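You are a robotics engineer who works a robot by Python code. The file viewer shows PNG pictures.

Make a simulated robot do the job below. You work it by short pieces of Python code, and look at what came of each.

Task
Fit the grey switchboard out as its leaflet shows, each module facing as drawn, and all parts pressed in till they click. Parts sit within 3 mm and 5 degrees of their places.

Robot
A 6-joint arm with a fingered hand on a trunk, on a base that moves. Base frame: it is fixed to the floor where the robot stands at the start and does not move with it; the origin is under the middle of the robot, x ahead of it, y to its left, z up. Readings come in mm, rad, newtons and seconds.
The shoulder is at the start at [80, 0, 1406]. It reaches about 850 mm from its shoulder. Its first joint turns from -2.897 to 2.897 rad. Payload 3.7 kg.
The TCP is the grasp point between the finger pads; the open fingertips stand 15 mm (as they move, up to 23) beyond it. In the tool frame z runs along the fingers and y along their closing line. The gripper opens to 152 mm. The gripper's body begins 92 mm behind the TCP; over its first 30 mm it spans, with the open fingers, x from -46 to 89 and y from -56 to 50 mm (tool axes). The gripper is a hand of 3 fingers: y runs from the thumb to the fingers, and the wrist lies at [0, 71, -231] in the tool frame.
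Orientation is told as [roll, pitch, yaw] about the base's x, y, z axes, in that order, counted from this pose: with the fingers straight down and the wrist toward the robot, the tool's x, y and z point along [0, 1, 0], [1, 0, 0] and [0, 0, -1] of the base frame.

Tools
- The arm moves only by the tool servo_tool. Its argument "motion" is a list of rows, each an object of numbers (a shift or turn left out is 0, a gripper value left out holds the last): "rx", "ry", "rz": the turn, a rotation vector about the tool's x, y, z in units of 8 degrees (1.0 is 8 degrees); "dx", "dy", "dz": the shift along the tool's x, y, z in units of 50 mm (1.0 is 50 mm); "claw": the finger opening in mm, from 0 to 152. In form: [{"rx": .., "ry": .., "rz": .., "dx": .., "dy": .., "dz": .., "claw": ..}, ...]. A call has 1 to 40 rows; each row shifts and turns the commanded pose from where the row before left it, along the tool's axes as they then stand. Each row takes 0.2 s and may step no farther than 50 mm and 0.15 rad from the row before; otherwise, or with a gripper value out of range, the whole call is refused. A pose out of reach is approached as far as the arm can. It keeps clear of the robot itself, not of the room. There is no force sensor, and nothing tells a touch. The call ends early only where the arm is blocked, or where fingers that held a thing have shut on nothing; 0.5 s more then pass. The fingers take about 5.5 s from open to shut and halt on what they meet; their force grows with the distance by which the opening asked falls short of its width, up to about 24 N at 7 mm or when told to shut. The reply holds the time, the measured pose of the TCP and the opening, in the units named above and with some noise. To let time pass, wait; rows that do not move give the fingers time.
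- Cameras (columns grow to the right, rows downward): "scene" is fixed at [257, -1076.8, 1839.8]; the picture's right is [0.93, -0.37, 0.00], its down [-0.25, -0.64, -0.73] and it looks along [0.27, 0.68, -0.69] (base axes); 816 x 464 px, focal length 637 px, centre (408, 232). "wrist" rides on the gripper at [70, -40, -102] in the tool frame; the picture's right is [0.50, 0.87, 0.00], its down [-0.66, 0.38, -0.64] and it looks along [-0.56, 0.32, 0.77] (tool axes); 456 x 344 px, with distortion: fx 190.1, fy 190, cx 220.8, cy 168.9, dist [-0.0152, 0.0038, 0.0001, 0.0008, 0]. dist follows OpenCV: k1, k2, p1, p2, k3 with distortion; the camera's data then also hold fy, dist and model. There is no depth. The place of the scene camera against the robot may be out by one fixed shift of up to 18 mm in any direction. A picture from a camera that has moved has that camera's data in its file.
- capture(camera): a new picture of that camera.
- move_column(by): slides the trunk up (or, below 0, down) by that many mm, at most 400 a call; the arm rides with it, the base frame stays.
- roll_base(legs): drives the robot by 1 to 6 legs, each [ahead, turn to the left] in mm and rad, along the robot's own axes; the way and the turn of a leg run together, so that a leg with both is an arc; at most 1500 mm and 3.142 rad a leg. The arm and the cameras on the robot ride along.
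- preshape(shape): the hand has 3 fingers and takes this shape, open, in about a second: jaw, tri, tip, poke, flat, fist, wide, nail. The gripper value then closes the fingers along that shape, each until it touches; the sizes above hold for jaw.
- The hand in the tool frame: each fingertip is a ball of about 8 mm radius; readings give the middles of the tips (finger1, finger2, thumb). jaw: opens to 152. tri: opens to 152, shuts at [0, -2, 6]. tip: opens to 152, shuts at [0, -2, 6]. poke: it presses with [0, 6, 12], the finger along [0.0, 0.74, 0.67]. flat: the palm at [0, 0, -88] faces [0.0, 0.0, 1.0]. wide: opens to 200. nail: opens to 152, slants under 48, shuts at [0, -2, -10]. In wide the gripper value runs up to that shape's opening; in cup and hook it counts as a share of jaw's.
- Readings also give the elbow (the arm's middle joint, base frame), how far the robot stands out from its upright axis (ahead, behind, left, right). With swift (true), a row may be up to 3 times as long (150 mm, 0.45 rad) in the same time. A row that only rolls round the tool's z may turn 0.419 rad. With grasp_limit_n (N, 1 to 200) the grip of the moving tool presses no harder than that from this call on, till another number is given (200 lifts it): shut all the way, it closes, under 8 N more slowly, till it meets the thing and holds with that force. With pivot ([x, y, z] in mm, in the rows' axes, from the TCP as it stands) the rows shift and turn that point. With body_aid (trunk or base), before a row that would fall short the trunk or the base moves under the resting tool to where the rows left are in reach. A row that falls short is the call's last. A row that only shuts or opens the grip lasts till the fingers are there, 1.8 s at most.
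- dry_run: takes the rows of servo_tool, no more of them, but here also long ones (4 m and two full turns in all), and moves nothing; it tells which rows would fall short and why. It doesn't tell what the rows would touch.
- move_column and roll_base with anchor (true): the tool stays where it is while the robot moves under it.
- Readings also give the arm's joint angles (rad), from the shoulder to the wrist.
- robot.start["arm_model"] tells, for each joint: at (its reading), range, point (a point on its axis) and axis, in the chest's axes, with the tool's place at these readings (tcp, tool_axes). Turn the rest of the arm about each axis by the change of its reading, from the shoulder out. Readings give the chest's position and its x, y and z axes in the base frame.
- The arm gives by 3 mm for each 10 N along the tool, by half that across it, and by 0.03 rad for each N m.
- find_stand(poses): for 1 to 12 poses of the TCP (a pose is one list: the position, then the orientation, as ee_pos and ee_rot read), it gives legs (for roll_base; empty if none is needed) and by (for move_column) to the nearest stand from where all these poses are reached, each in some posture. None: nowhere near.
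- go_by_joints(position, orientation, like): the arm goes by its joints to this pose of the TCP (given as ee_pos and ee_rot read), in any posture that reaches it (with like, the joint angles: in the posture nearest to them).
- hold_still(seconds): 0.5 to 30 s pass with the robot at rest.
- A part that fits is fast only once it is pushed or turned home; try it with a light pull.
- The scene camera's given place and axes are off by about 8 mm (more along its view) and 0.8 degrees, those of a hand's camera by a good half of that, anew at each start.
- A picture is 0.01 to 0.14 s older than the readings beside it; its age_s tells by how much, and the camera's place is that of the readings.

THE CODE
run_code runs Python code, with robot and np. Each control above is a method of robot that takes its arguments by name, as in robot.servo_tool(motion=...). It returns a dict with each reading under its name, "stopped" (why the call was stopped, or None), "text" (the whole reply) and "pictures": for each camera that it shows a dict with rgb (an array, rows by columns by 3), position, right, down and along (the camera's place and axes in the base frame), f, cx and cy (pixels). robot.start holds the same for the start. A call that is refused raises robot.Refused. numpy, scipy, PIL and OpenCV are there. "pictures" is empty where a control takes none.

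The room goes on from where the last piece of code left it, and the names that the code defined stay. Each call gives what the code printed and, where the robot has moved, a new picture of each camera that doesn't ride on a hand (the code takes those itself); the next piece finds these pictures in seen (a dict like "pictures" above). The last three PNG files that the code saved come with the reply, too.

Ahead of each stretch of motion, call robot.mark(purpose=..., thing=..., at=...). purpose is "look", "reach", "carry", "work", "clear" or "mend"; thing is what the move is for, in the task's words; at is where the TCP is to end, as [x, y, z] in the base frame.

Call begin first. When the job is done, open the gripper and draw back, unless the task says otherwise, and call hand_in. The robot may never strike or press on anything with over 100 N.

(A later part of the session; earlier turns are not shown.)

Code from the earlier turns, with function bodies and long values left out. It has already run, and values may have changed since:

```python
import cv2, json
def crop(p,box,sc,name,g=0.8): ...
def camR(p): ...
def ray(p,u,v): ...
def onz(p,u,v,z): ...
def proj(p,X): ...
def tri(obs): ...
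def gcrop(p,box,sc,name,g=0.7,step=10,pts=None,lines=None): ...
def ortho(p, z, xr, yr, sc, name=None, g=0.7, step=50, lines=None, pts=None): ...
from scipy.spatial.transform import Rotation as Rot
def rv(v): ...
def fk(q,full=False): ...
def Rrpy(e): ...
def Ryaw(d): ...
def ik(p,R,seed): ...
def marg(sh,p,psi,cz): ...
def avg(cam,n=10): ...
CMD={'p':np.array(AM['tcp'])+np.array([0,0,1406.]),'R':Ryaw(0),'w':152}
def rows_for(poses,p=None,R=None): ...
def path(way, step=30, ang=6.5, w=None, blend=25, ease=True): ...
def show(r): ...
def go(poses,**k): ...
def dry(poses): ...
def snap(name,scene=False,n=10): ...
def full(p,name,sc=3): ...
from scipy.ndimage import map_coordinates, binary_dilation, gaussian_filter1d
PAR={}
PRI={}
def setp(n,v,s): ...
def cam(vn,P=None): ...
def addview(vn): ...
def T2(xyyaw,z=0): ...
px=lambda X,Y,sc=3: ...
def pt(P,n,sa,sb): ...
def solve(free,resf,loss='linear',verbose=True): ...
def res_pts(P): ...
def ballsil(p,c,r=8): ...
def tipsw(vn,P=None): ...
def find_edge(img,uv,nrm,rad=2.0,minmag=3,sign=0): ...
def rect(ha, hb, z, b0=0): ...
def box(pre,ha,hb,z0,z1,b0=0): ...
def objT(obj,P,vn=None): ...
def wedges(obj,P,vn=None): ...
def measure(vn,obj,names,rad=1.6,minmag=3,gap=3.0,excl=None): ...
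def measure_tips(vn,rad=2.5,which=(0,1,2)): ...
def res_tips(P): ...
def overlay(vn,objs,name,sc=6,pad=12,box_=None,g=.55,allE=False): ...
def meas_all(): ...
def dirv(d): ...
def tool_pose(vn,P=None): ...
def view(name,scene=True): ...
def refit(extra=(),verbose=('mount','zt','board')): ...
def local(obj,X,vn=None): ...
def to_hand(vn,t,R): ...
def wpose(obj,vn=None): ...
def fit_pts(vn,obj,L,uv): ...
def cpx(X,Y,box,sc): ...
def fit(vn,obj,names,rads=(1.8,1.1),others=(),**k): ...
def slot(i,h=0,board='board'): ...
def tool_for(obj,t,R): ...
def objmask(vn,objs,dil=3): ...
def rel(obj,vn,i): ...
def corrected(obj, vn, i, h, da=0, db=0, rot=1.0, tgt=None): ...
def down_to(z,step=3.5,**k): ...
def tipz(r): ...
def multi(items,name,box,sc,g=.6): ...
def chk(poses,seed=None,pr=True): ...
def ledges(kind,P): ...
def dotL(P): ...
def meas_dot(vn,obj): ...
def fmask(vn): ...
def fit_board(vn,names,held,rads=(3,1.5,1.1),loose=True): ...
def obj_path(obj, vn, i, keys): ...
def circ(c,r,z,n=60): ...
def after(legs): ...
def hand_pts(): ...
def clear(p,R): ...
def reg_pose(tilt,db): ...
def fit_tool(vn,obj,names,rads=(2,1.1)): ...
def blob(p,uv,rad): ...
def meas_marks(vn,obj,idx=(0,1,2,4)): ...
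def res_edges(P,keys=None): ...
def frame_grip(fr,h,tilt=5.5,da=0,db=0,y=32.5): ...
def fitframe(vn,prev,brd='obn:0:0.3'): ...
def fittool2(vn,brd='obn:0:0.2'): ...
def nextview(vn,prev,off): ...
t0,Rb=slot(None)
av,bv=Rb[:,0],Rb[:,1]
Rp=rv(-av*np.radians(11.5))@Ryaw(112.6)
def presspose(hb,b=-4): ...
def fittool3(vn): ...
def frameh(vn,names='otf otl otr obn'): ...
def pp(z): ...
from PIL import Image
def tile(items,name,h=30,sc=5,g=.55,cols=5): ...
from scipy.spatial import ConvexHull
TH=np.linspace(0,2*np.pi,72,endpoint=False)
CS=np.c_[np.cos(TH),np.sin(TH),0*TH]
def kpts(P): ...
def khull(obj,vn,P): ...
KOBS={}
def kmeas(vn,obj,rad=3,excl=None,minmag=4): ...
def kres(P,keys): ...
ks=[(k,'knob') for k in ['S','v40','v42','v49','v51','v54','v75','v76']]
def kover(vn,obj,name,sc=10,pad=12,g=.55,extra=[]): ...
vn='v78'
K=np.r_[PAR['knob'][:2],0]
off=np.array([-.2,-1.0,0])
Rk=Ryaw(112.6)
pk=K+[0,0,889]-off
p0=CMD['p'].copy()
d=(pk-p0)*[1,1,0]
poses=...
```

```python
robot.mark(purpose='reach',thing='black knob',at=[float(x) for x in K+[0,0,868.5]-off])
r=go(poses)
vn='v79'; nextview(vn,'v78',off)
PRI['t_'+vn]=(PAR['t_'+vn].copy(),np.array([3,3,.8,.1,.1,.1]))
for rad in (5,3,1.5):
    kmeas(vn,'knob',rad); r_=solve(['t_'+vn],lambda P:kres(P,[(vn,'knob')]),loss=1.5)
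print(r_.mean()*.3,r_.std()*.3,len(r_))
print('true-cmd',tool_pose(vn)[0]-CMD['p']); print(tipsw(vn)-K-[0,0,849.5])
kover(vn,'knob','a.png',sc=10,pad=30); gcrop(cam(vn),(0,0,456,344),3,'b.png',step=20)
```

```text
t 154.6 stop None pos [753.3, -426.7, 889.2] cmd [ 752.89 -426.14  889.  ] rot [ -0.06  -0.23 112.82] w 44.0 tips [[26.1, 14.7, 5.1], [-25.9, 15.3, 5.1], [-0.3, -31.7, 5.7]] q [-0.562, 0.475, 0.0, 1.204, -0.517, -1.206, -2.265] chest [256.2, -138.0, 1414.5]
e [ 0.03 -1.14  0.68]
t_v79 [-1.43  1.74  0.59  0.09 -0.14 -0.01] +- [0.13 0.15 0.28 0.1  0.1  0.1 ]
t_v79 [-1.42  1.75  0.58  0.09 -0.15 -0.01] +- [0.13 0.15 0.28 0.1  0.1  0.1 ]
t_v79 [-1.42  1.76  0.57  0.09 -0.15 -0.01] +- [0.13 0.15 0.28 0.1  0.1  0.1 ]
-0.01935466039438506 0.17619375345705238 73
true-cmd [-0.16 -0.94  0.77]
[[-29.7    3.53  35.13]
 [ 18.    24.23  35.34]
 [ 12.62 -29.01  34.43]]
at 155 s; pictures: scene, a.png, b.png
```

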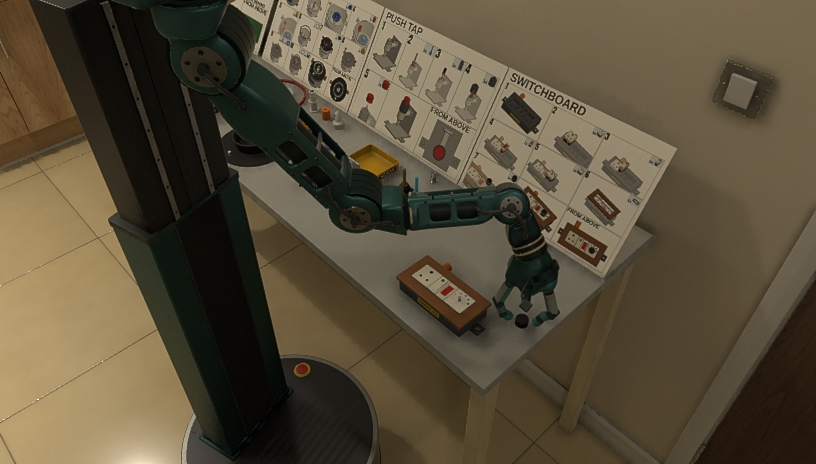

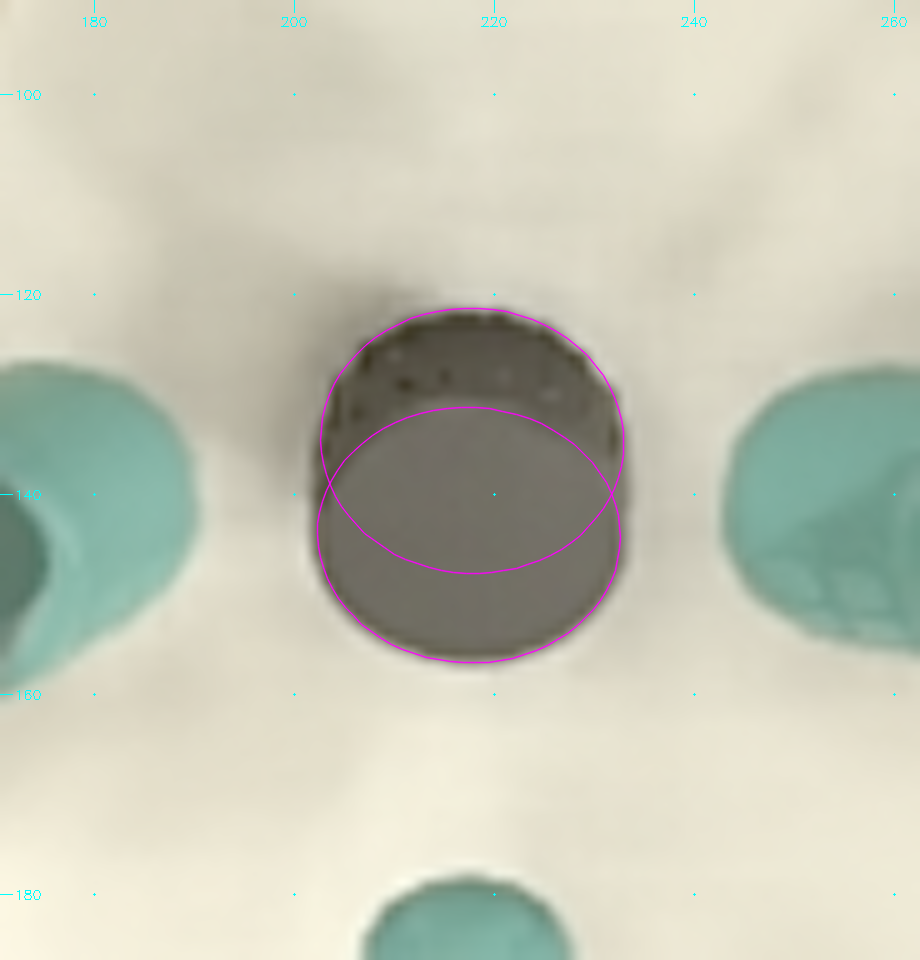

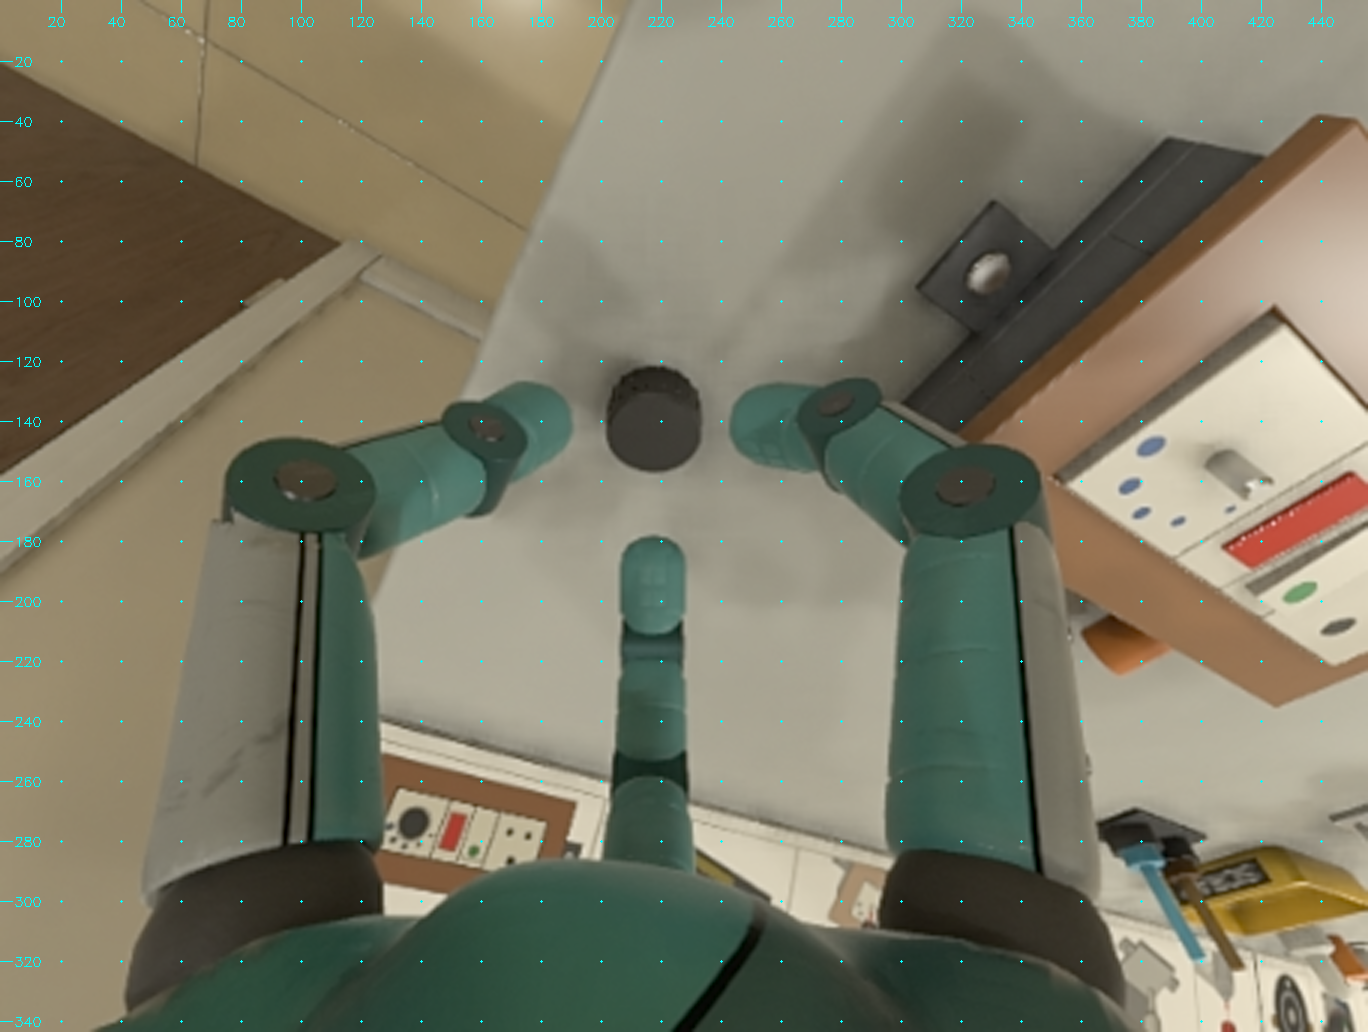

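```python
p=CMD['p'].copy()
r=go([(np.r_[p[:2],z],Rk,w) for z,w in [(882,44),(874,44),(869,44),(867.2,38),(867.2,16)]],grasp_limit_n=18)
vn='v80'; nextview(vn,'v79',[-.16,-.94,.77]); 
e=CMD['p']+[-.16,-.94,.77]-tool_pose(vn)[0]; print(e); PAR['t_'+vn][:2]+=e[:2]
print(tipsw(vn)-K-[0,0,849.5])
kover(vn,'knob','a.png',sc=10,pad=30); kover('S_'+vn,'knob','b.png',sc=12,pad=30)
```

```text
t 156.6 stop None pos [752.0, -427.9, 867.6] cmd [ 752.89 -426.14  867.2 ] rot [ -0.06  -0.23 112.82] w 24.3 tips [[14.9, 8.7, 4.9], [-15.7, 10.0, 4.5], [-0.6, -18.6, 4.8]] q [-0.56, 0.482, 0.0, 1.11, -0.534, -1.127, -2.218] chest [256.2, -137.7, 1413.9]
e [ 1.3  1.2 -0.2]
[ 0.39  0.36 -0.2 ]
[[-17.06   2.33  13.75]
 [ 10.65  15.39  14.27]
 [  7.81 -16.83  13.79]]
at 157 s; pictures: scene, a.png, b.png
```

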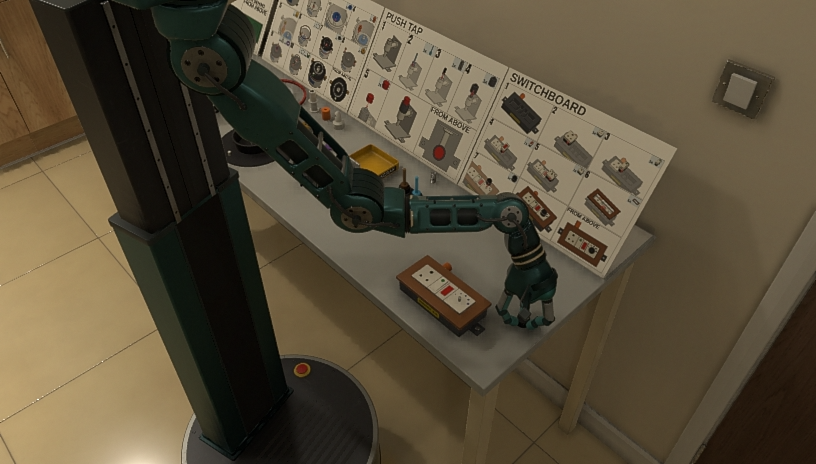

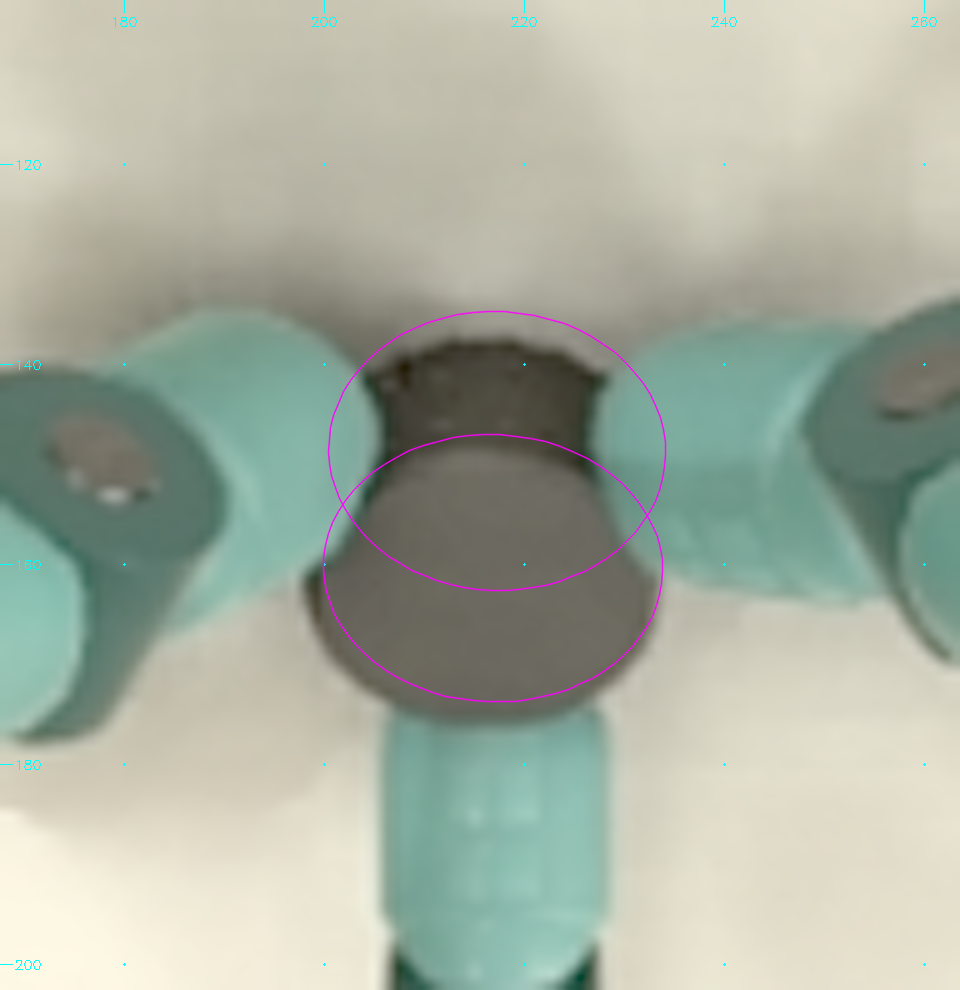

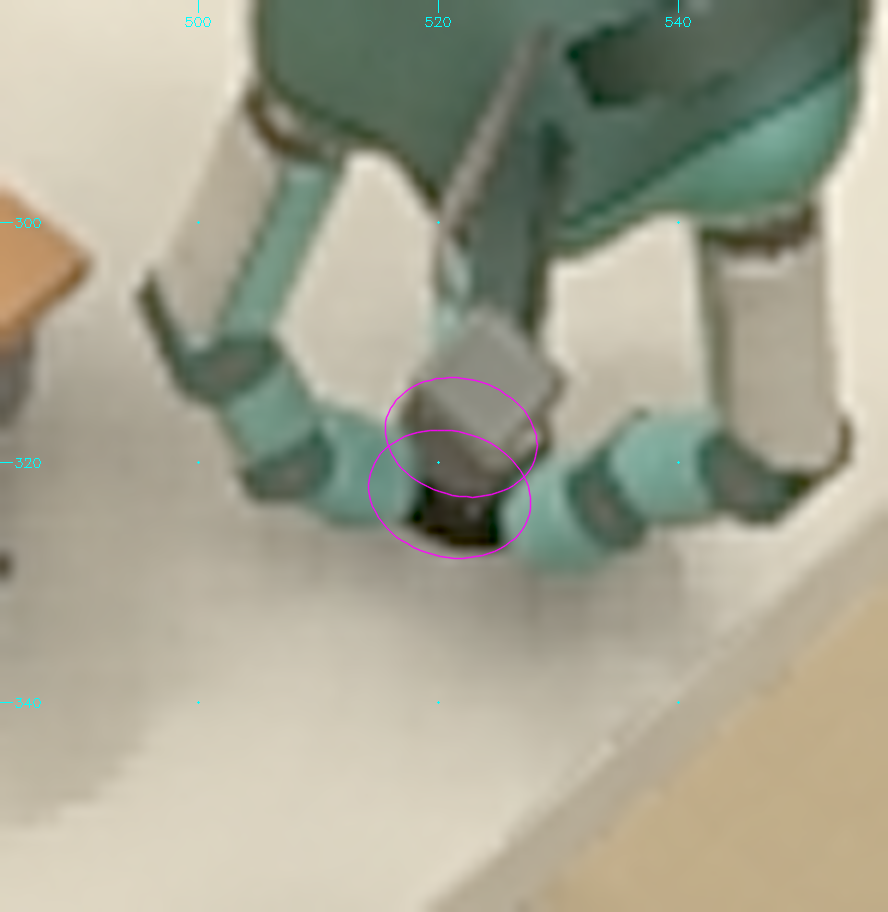

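```python
# refine the knob's size on the close view
ks=[('v79','knob')]; kd0=PAR['kdim'].copy()
for rad in (1.5,1.2):
    kmeas('v79','knob',rad); r_=solve(['knob','kdim'],lambda P:kres(P,ks),loss=1.5)
print(r_.std()*.3)
T=np.array([robot.capture(camera='wrist')['fingertips'] for _ in range(12)]) if 'fingertips' in robot.capture(camera='wrist') else None
print(None if T is None else (T.mean(0),T.std(0)))
gcrop(cam('v80'),(0,0,456,344),3,'b.png',step=20)
multi([('v79',[]),('v80',[])],'a.png',(190,115,245,185),12)
```

```text
knob [ 752.72 -427.09    0.  ] +- [0.09 0.1  0.01]
kdim [13.2  14.81  1.  ] +- [0.08 0.42 0.3 ]
knob [ 752.74 -427.07    0.  ] +- [0.09 0.1  0.01]
kdim [13.21 14.78  1.  ] +- [0.08 0.42 0.3 ]
0.1635038791950127
None
at 157 s; pictures: b.png, a.png
```

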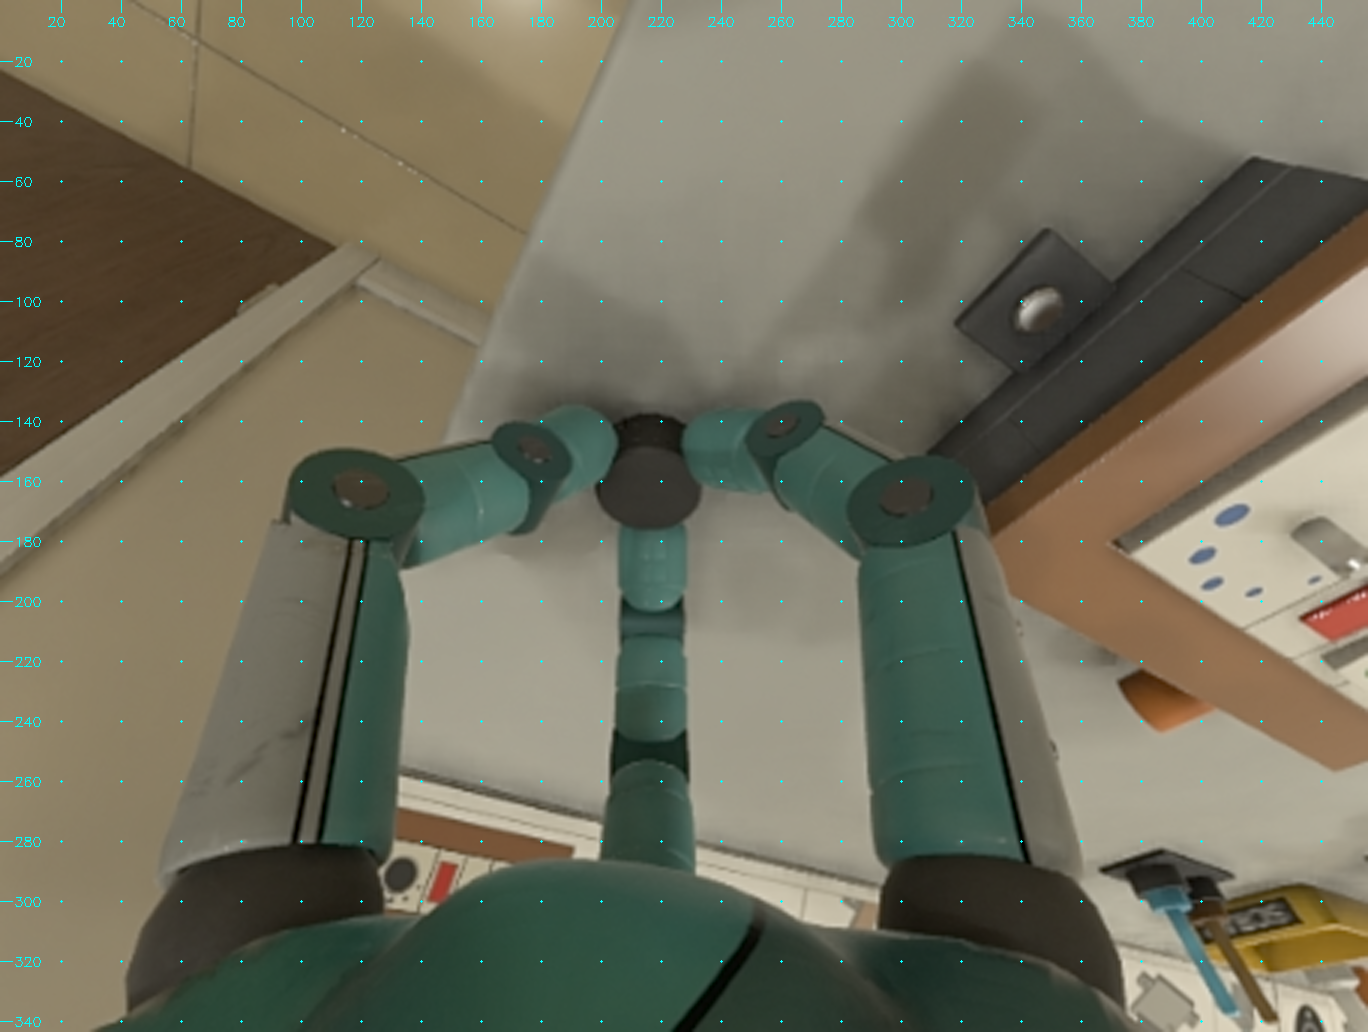

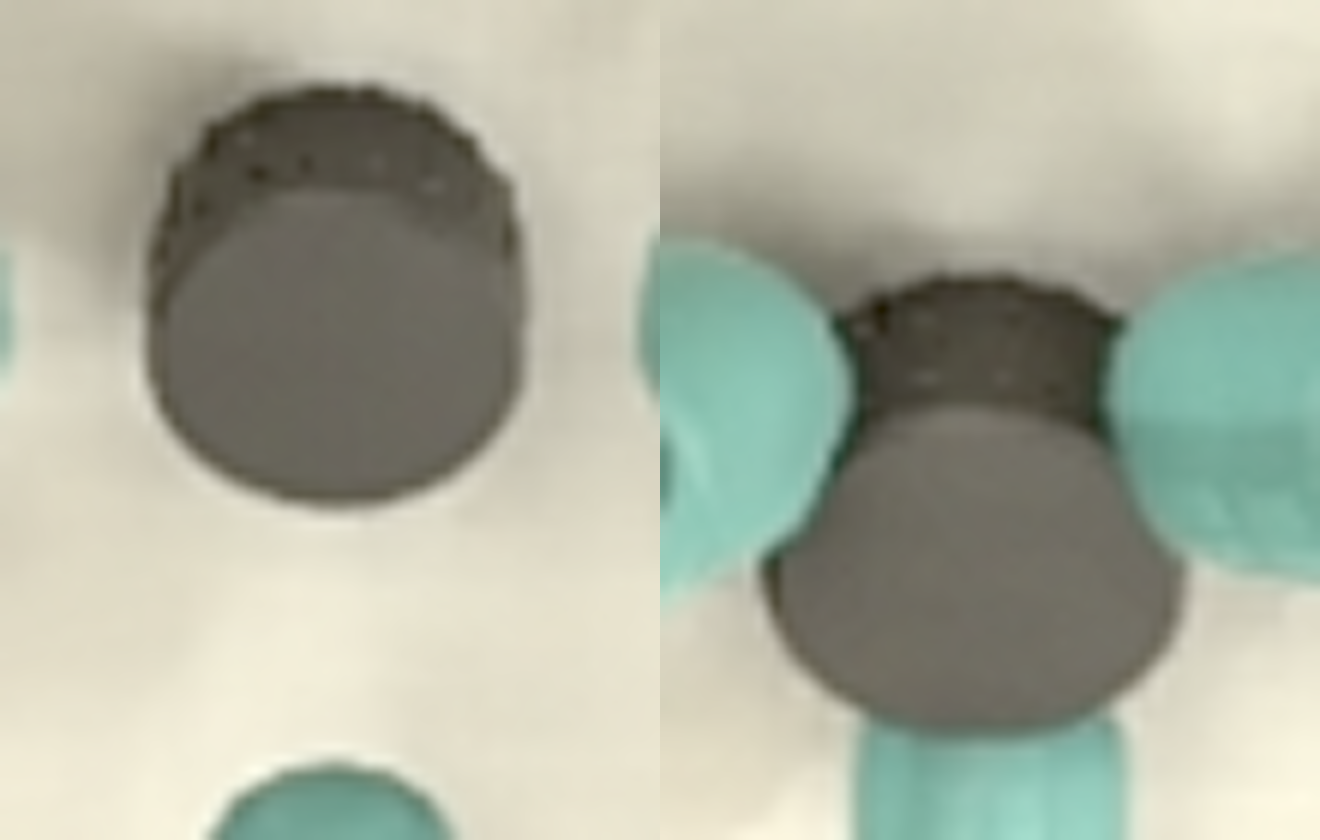

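```python
KTOP={}
setp('ktop',np.array([.5]),[1.])
def ktopc(P): r,h,c=P['kdim']; s=P['ktop'][0]; return CS*(r-c+s*c)+[0,0,h-s*c]
def kmeas2(vn,obj,rad,ok,oktop):
    img=cam(vn)['rgb']
    def run(uv,H,okf,mm):
        poly=uv[H.vertices]; poly=np.vstack([poly,poly[:1]]); L=np.r_[0,np.cumsum(np.linalg.norm(np.diff(poly,axis=0),axis=1))]; out=[]
        for l in np.arange(0,L[-1],1.2):
            i=min(np.searchsorted(L,l,side='right')-1,len(poly)-2); q=poly[i]+(poly[i+1]-poly[i])*(l-L[i])/(L[i+1]-L[i]); tg=(poly[i+1]-poly[i])/(L[i+1]-L[i]); nr=np.array([tg[1],-tg[0]])
            if not okf(q): continue
            f=find_edge(img,q,nr,rad,mm,0)
            if f is not None: out.append(f)
        return np.array(out)
    KOBS[(vn,obj)]=run(*khull(obj,vn,PAR),ok,4)
    uv=proj(cam(vn),objT(obj,PAR,vn)(ktopc(PAR))); KTOP[(vn,obj)]=run(uv,ConvexHull(uv),oktop,2)
def kres2(P,keys):
    r=[kres(P,keys)]
    for vn,obj in keys:
        uv=proj(cam(vn,P),objT(obj,P,vn)(ktopc(P))); H=ConvexHull(uv); q=KTOP[(vn,obj)]
        if len(q): r.append((q@H.equations[:,:2].T+H.equations[:,2]).max(1)/.3)
    return np.concatenate(r)*1.8
for rad in (1.5,1.2):
    kmeas2('v79','knob',rad,lambda q:True,lambda q:q[1]<140 and 208<q[0]<226); r_=solve(['knob','kdim','ktop'],lambda P:kres2(P,[('v79','knob')]),loss=2)
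print(r_.std()/6)
vn='v80'
x0=to_hand(vn,np.r_[PAR['knob'][:2],849.5]+np.r_[dirv(52)[:2],0]*2,np.eye(3)); print(x0)
setp('knob@h',x0,[5,5,5,4,4,.01])
okh=lambda q:(q[1]<143 and 207<q[0]<225.5) or (q[1]>161.5 and not(204<q[0]<208) and not (226<q[0]<230))
okt=lambda q:q[1]<153 and 208<q[0]<224
for rad in (2.5,1.5,1.2):
    kmeas2(vn,'knob@h',rad,okh,okt); r_=solve(['knob@h'],lambda P:kres2(P,[(vn,'knob@h')]),loss=2)
print(r_.std()/6)
o,R=wpose('knob@h',vn); print(o-np.r_[PAR['knob'][:2],849.5],Rot.from_matrix(R).as_euler('xyz',degrees=True))
print(local('knob@h',tipsw(vn),vn))
kover(vn,'knob@h','a.png',sc=14,pad=12)
```

```text
knob [ 752.73 -427.1     0.  ] +- [0.04 0.05 0.01]
kdim [13.2  14.78  1.  ] +- [0.04 0.33 0.3 ]
ktop [0.59] +- [0.13]
knob [ 752.73 -427.09    0.  ] +- [0.04 0.05 0.01]
kdim [13.19 14.84  1.  ] +- [0.04 0.33 0.3 ]
ktop [0.63] +- [0.12]
0.16426454958204995
[   0.89   -1.67  -18.68   -0.32    0.11 -112.8 ]
knob@h [   0.09   -1.37  -17.23    0.87    1.12 -112.8 ] +- [0.1  0.14 0.17 0.35 0.42 0.01]
knob@h [   0.1    -1.37  -17.22    0.95    1.1  -112.8 ] +- [0.09 0.14 0.17 0.34 0.4  0.01]
knob@h [   0.06   -1.42  -17.25    0.7     0.81 -112.8 ] +- [0.1  0.14 0.17 0.34 0.41 0.01]
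0.16375255450207027
[1.32 0.7  1.42] [1.02 0.7  0.  ]
[[-18.56   1.79  12.07]
 [  9.13  14.86  12.7 ]
 [  6.3  -17.36  12.76]]
at 157 s; pictures: a.png
```

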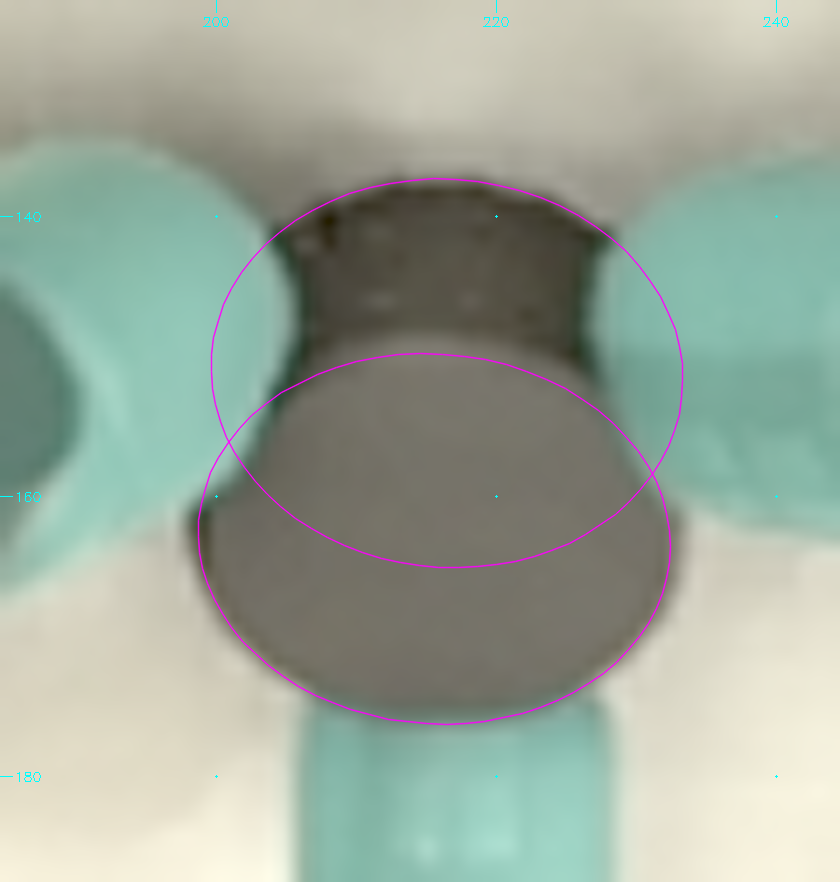

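```python
print(PAR['reg@s'], slot(3)[0], rel('reg@s','v74',3))
print([k for k in PAR if not k.startswith('t_')])
sh=objT('reg@s',PAR,'v74')(np.array([[0,0,0.]]))[0]; print(sh)
E=wedges('reg@s',PAR,'v74'); sh=(E['otf'].mean(0)+E['otn'].mean(0))/2; print(sh)
def shl(vn,sh): return [proj(cam(vn),np.vstack([CS,CS[:1]])*r+sh+[0,0,h]) for r,h in [(3,0),(3,10)]]
out=[]
for k in ['v74','v70','v78','v54']:
    u=proj(cam(k),sh[None]+[0,0,5])[0]; b=(int(u[0]-13),int(u[1]-15),int(u[0]-13)+26,int(u[1]-15)+30)
    gcrop(cam(k),b,15,'t.png',g=1,lines=shl(k,sh),step=20); out.append(np.array(Image.open('t.png')))
Image.fromarray(np.hstack(out)).save('a.png')
import os; os.remove('t.png')
```

```text
reg@s in slot frame: a,b,z [  0.39  -0.04 -19.48] rpy [-0.05 -0.27 -0.47]
[ 645.76 -362.42  861.08   -0.05   -0.27   21.24] [ 645.38 -362.53  880.57] (array([  0.39,  -0.04, -19.48]), array([-0.05, -0.27, -0.47]))
['mount', 'scn', 'zt', 'board', 'bdim', 'socket', 'mdim', 'lamp', 'frame', 'fdim', 'ball', 'k_v1', 'k_v2', 'k_v3', 'st1', 'k_v5', 'k_v4', 'socket@h', 'socket@w', 'switch', 'reg', 'st2', 'rock', 'lens', 'switch@h', 'switch@h2', 'switch@w', 'switch@s', 'switch@v23', 'switch@v24', 'lamp@h', 'lamp@h2', 'lamp@s', 'lamp@h3', 'lamp@h4', 'lamp@w', 'st3', 'reg@h', 'st4', 'reg@h2', 'reg@w', 'reg@s', 'frame@h', 'frame@2', 'frame@s', 'kdim', 'knob', 'ktop', 'knob@h']
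[ 645.76 -362.42  861.08]
[ 645.61 -362.45  891.92]
at 157 s; pictures: a.png
```

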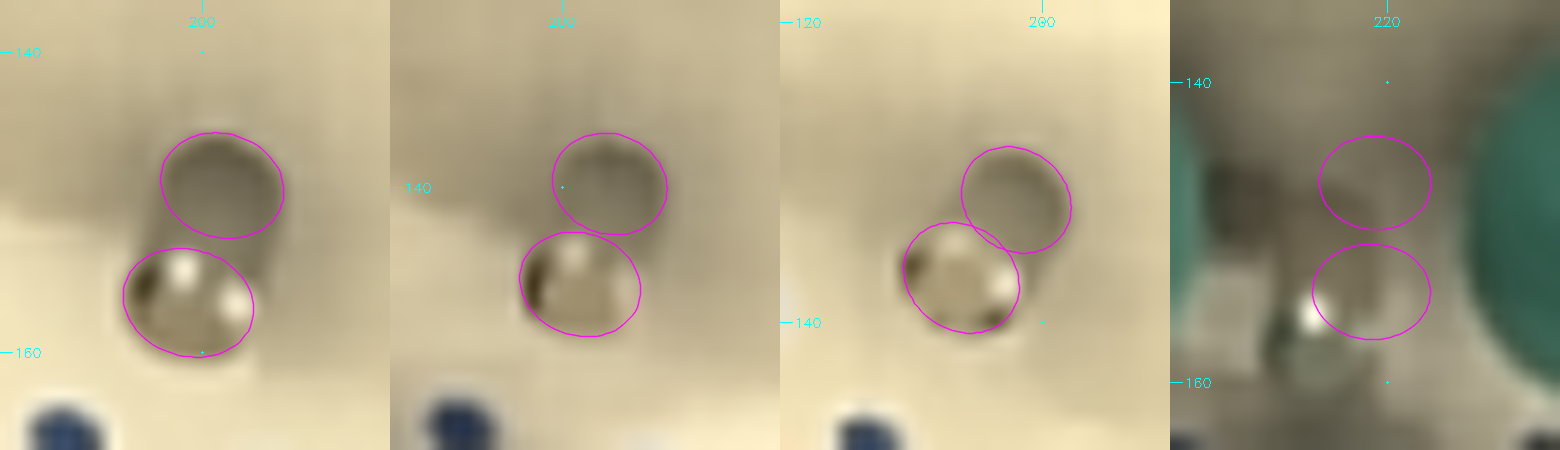

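```python
SH=sh.copy()
def ktgt(vn,h):
    o,R=wpose('knob@h',vn); y=Rot.from_matrix(R).as_euler('xyz')[2]
    return SH+[0,0,h],rv([0,0,y])
ph,Rh_=corrected('knob@h',vn,None,0,rot=.6,tgt=ktgt(vn,15.5)); print(ph,np.degrees(Rot.from_matrix(Rh_@Rk.T).as_rotvec()))
p0=CMD['p'].copy(); d=(ph-p0)*[1,1,0]
poses=path([(p0+[0,0,28],Rk),(np.r_[(p0+d*.3)[:2],928],Rk),(np.r_[(p0+d*.94)[:2],936],Rh_),(ph,Rh_)],step=22,blend=16)
for p,R,w in poses: print(np.round((p-[0,0,17.3]-t0)@Rb).tolist(),end=' ')
robot.mark(purpose='carry',thing='black knob',at=[float(x) for x in ph-[0,0,15]])
r=go(poses)
vn='v81'; nextview(vn,'v78',[-.2,-1,.3])
overlay(vn,['frame@s','socket@w','switch@s','lamp@s','reg@s'],'a.png',sc=4,box_=(120,40,420,280))
kover(vn,'knob@h','b.png',sc=14,pad=12)
```

```text
[ 644.33 -362.02  923.7 ] [-0.61 -0.42  0.  ]
[76.0, -144.0, -23.0] [74.0, -141.0, -5.0] [67.0, -132.0, 10.0] [58.0, -120.0, 23.0] [48.0, -107.0, 30.0] [36.0, -91.0, 33.0] [24.0, -76.0, 35.0] [12.0, -60.0, 37.0] [2.0, -47.0, 32.0] [-1.0, -44.0, 26.0] t 159.1 stop None pos [644.1, -363.8, 924.9] cmd [ 644.33 -362.02  923.7 ] rot [ -0.17   0.74 112.99] w 25.0 tips [[14.9, 8.7, 4.9], [-15.7, 10.0, 4.5], [-0.6, -18.6, 4.8]] q [-0.632, 0.11, 0.0, 1.887, -0.524, -1.501, -2.363] chest [256.2, -137.7, 1413.9]
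e [ 0.67  0.08 -0.02]
at 159 s; pictures: scene, a.png, b.png
```

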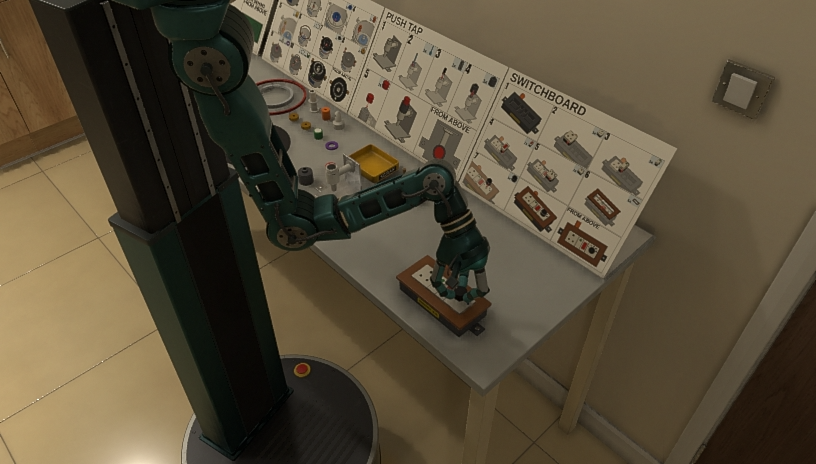

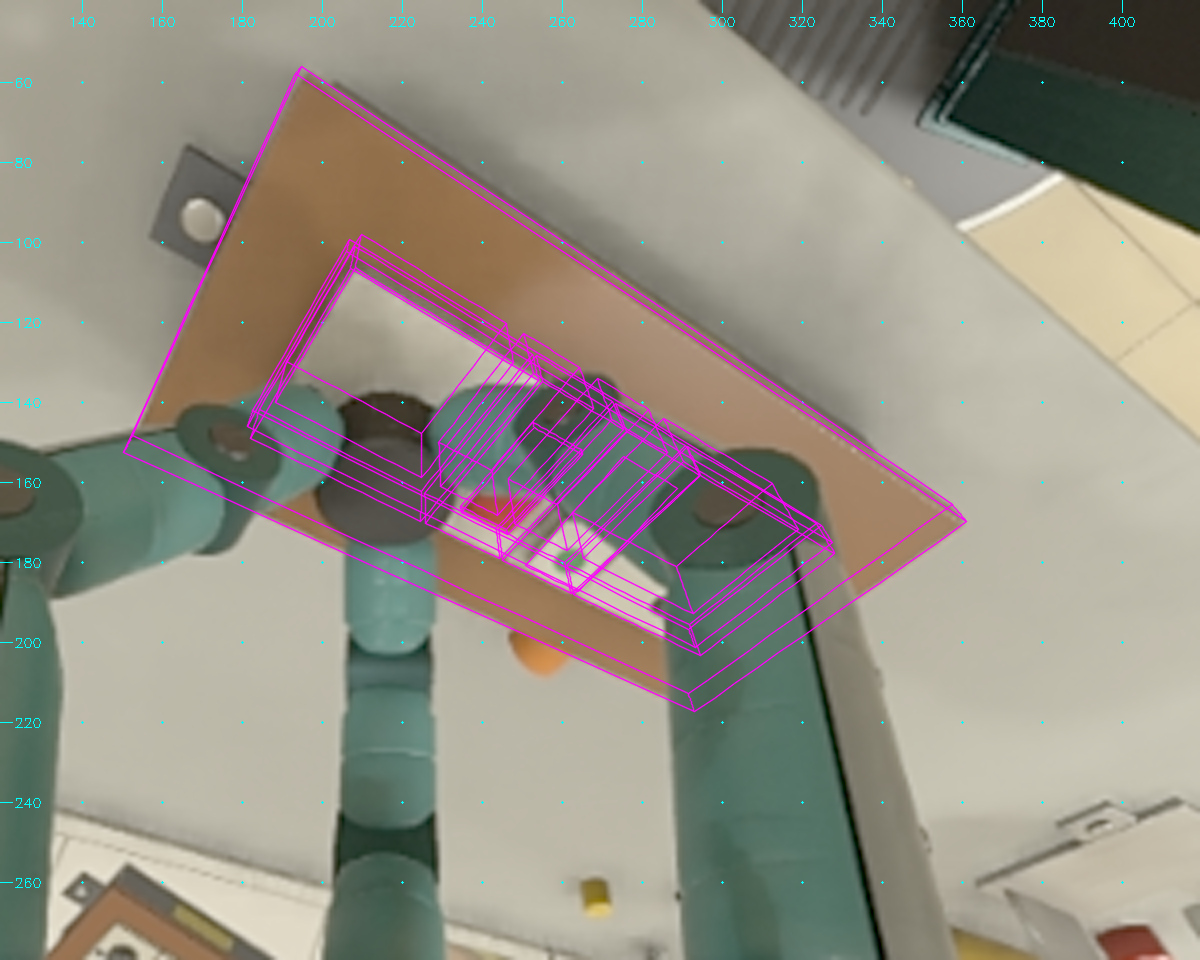

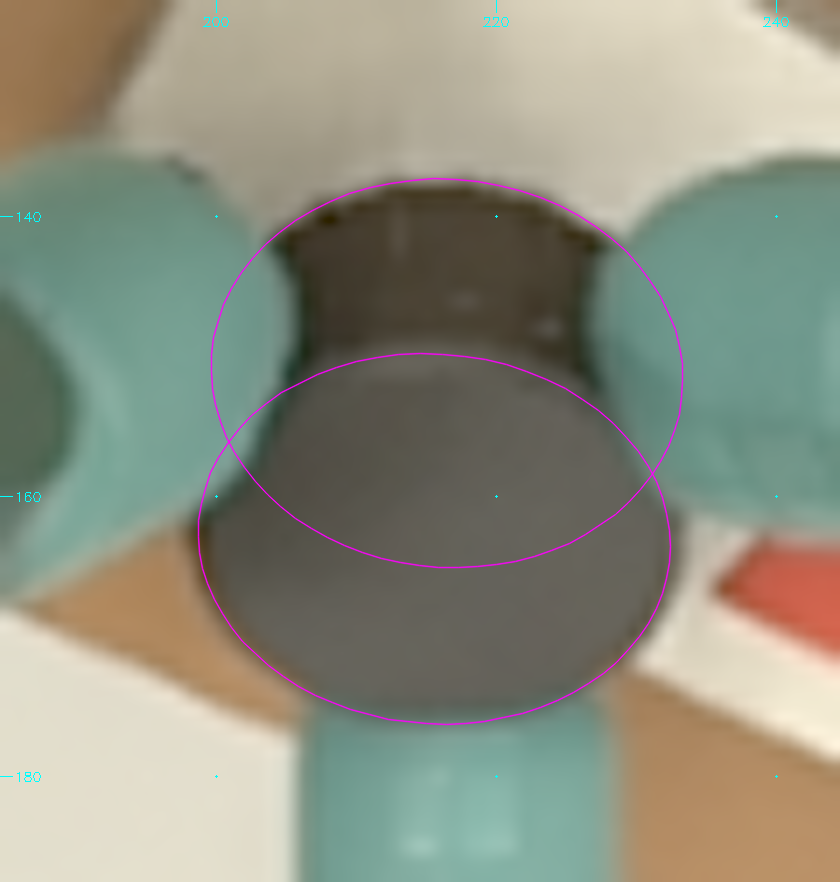

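```python
print(PAR['frame@s'])
FS=PAR['frame@s'].copy(); FS[2:5]=[880.62,.2,-.2]; PAR['frame@s']=FS
def kmask(vn):
    uv,H=khull('knob@h',vn,PAR); m=np.zeros((344,456),np.uint8); cv2.fillConvexPoly(m,np.round(uv[H.vertices]).astype(np.int32),1); return binary_dilation(m>0,iterations=3)
def fittool4(vn):
    PRI['t_'+vn]=(np.array([-1.2,2.5,0,.05,-.05,0]),np.array([3,3,1.,.15,.15,.2]))
    keys=[(vn,o) for o in ['frame@s','socket@w','reg@s','lamp@s','switch@s']]; ex=kmask(vn)
    for rad in (1.8,1.3,1.0):
        measure(vn,'frame@s','otf otl otr obn:0.5:1',rad=rad,gap=3,excl=ex)
        measure(vn,'socket@w','otf',rad=rad,gap=2)
        measure(vn,'reg@s','otn otr',rad=rad,gap=1.5,excl=ex)
        measure(vn,'lamp@s','otf rtf',rad=rad,gap=2,excl=ex)
        measure(vn,'switch@s','otf',rad=rad,gap=2)
        r_=solve(['t_'+vn],lambda P:res_edges(P,keys),verbose=rad==1.0)
    for k in keys: 
        r=res_edges(PAR,[k]); print(k[1],len(r),round(np.sqrt(np.mean(r**2)),2),end='; ')
    print('\ntrue-cmd',tool_pose(vn)[0]-CMD['p'])
def krel(vn):
    o,R=wpose('knob@h',vn); print('knob from shaft foot',o-SH,'tilt',np.degrees(R[:2,2])); return o-SH
fittool4(vn); krel(vn)
KH0=PAR['knob@h'].copy()
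for rad in (1.5,1.2):
    kmeas2(vn,'knob@h',rad,okh,okt); r_=solve(['knob@h'],lambda P:kres2(P,[(vn,'knob@h')]),loss=2)
krel(vn)
r_=solve(['knob@h'],lambda P:kres2(P,[(vn,'knob@h'),('v80','knob@h')]),loss=2); krel(vn)
print('tips centre',tipsw(vn).mean(0)-SH)
overlay(vn,['frame@s','socket@w','switch@s','lamp@s','reg@s'],'a.png',sc=7,box_=(140,50,320,210))
kover('S_'+vn,'knob@h','b.png',sc=14,pad=25)
```

```text
[ 629.22 -320.69  880.72    0.4    -0.21   21.68]
t_v81 [-0.73  2.31 -0.26  0.    0.01  0.08] +- [0.12 0.08 0.23 0.12 0.13 0.07]
frame@s 82 0.4; socket@w 11 0.32; reg@s 53 0.23; lamp@s 11 0.39; switch@s 8 0.26; 
true-cmd [-0.11 -1.61  0.93]
knob from shaft foot [ 0.02 -0.76 15.46] tilt [ 0.37 -0.08]
knob@h [  -0.19   -1.24  -16.89   -0.82    0.71 -112.8 ] +- [0.1  0.13 0.17 0.33 0.39 0.01]
knob@h [  -0.16   -1.24  -16.92   -0.86    0.73 -112.8 ] +- [0.1  0.13 0.17 0.35 0.42 0.01]
knob from shaft foot [-0.05 -1.02 15.8 ] tilt [0.28 1.47]
knob@h [   0.03   -1.34  -17.11    0.47    0.97 -112.8 ] +- [0.07 0.1  0.12 0.27 0.31 0.01]
knob from shaft foot [-0.04 -0.81 15.61] tilt [0.53 0.15]
tips centre [-0.94 -1.02 27.98]
at 159 s; pictures: a.png, b.png
```

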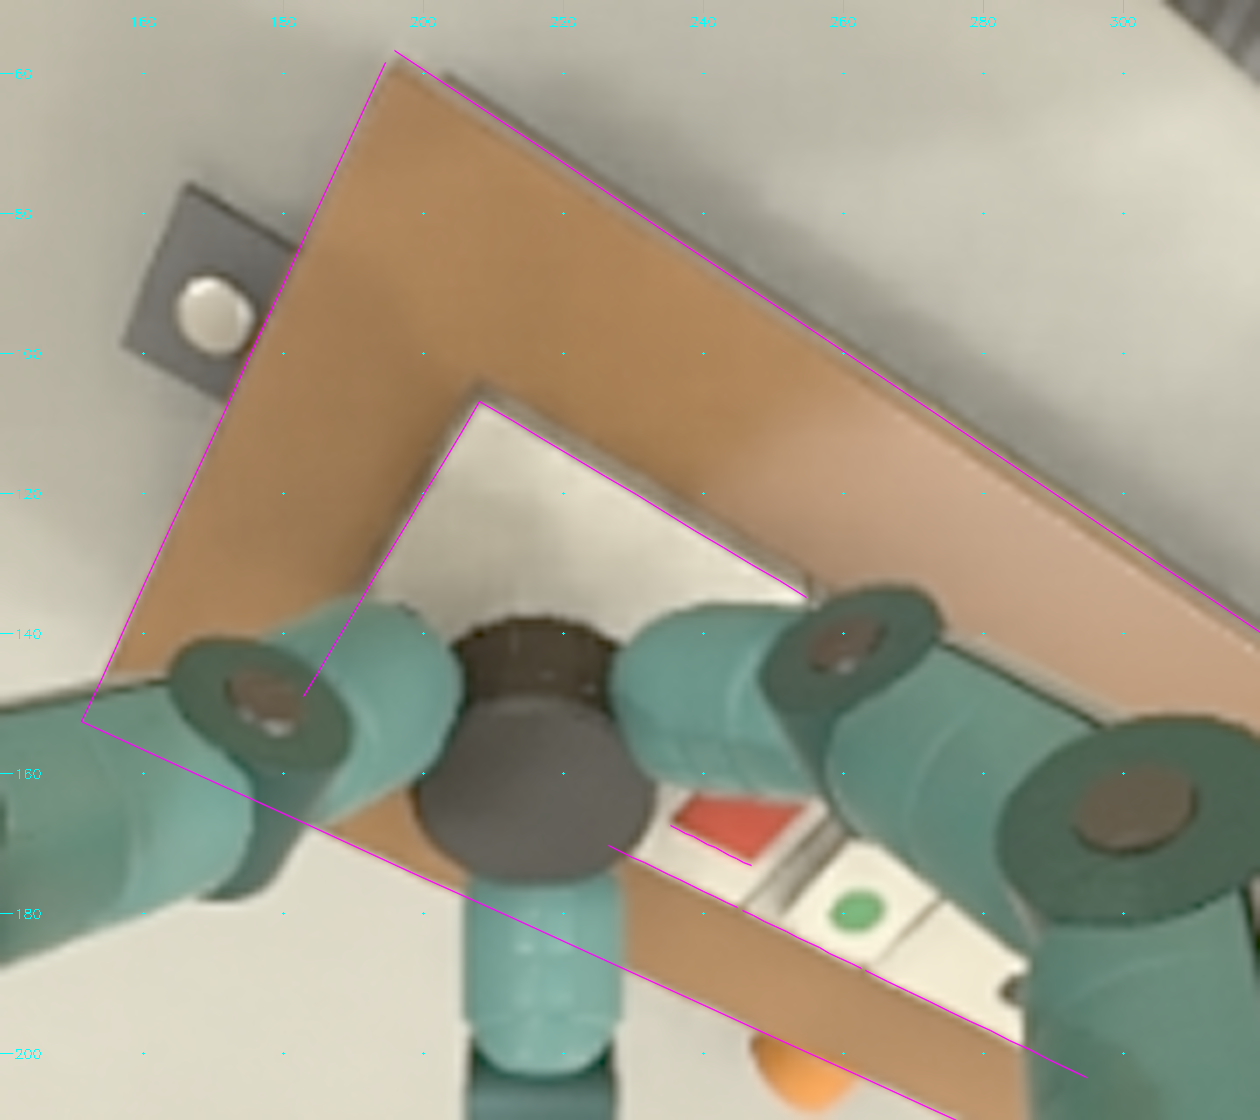

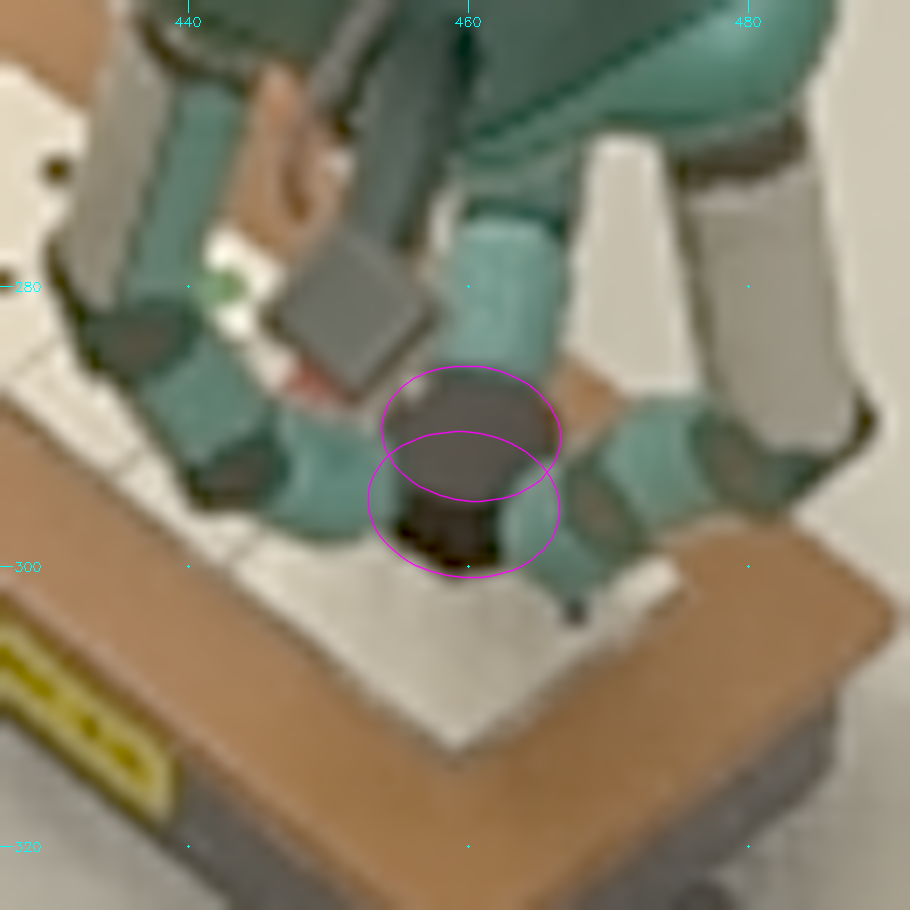

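```python
ps=[corrected('knob@h',vn,None,0,rot=0,tgt=ktgt(vn,h))+(None,) for h in (13.3,11.5,9.5,7)]
r=go(ps)
vn='v82'; nextview(vn,'v81',[-.1,-1.6,.9]); fittool4(vn); krel(vn)
for rad in (1.8,1.2):
    kmeas2(vn,'knob@h',rad,okh,okt); r_=solve(['knob@h'],lambda P:kres2(P,[(vn,'knob@h')]),loss=2)
krel(vn)
multi([('v81',[]),('v82',[])],'a.png',(180,100,260,195),9)
```

```text
t 160.4 stop None pos [644.4, -362.9, 915.3] cmd [ 644.36 -361.21  915.09] rot [ -0.17   0.63 112.87] w 24.4 tips [[14.9, 8.7, 4.9], [-15.7, 10.0, 4.5], [-0.6, -18.6, 4.8]] q [-0.635, 0.105, 0.0, 1.859, -0.527, -1.477, -2.344] chest [256.1, -137.7, 1413.9]
e [-0.26 -0.08  0.96]
t_v82 [-0.33  2.52  0.39 -0.01  0.02  0.19] +- [0.11 0.07 0.21 0.11 0.13 0.07]
frame@s 84 0.43; socket@w 11 0.3; reg@s 48 0.27; lamp@s 12 0.3; switch@s 8 0.36; 
true-cmd [ 0.56 -1.31  0.6 ]
knob from shaft foot [0.65 0.32 6.66] tilt [0.58 0.06]
knob@h [  -0.23   -0.68  -16.59   -0.64    1.95 -112.8 ] +- [0.1  0.13 0.17 0.34 0.4  0.01]
knob@h [  -0.24   -0.71  -16.61   -0.77    1.82 -112.8 ] +- [0.1  0.14 0.17 0.35 0.41 0.01]
knob from shaft foot [ 0.17 -0.17  7.16] tilt [1.43 1.31]
at 160 s; pictures: scene, a.png
```

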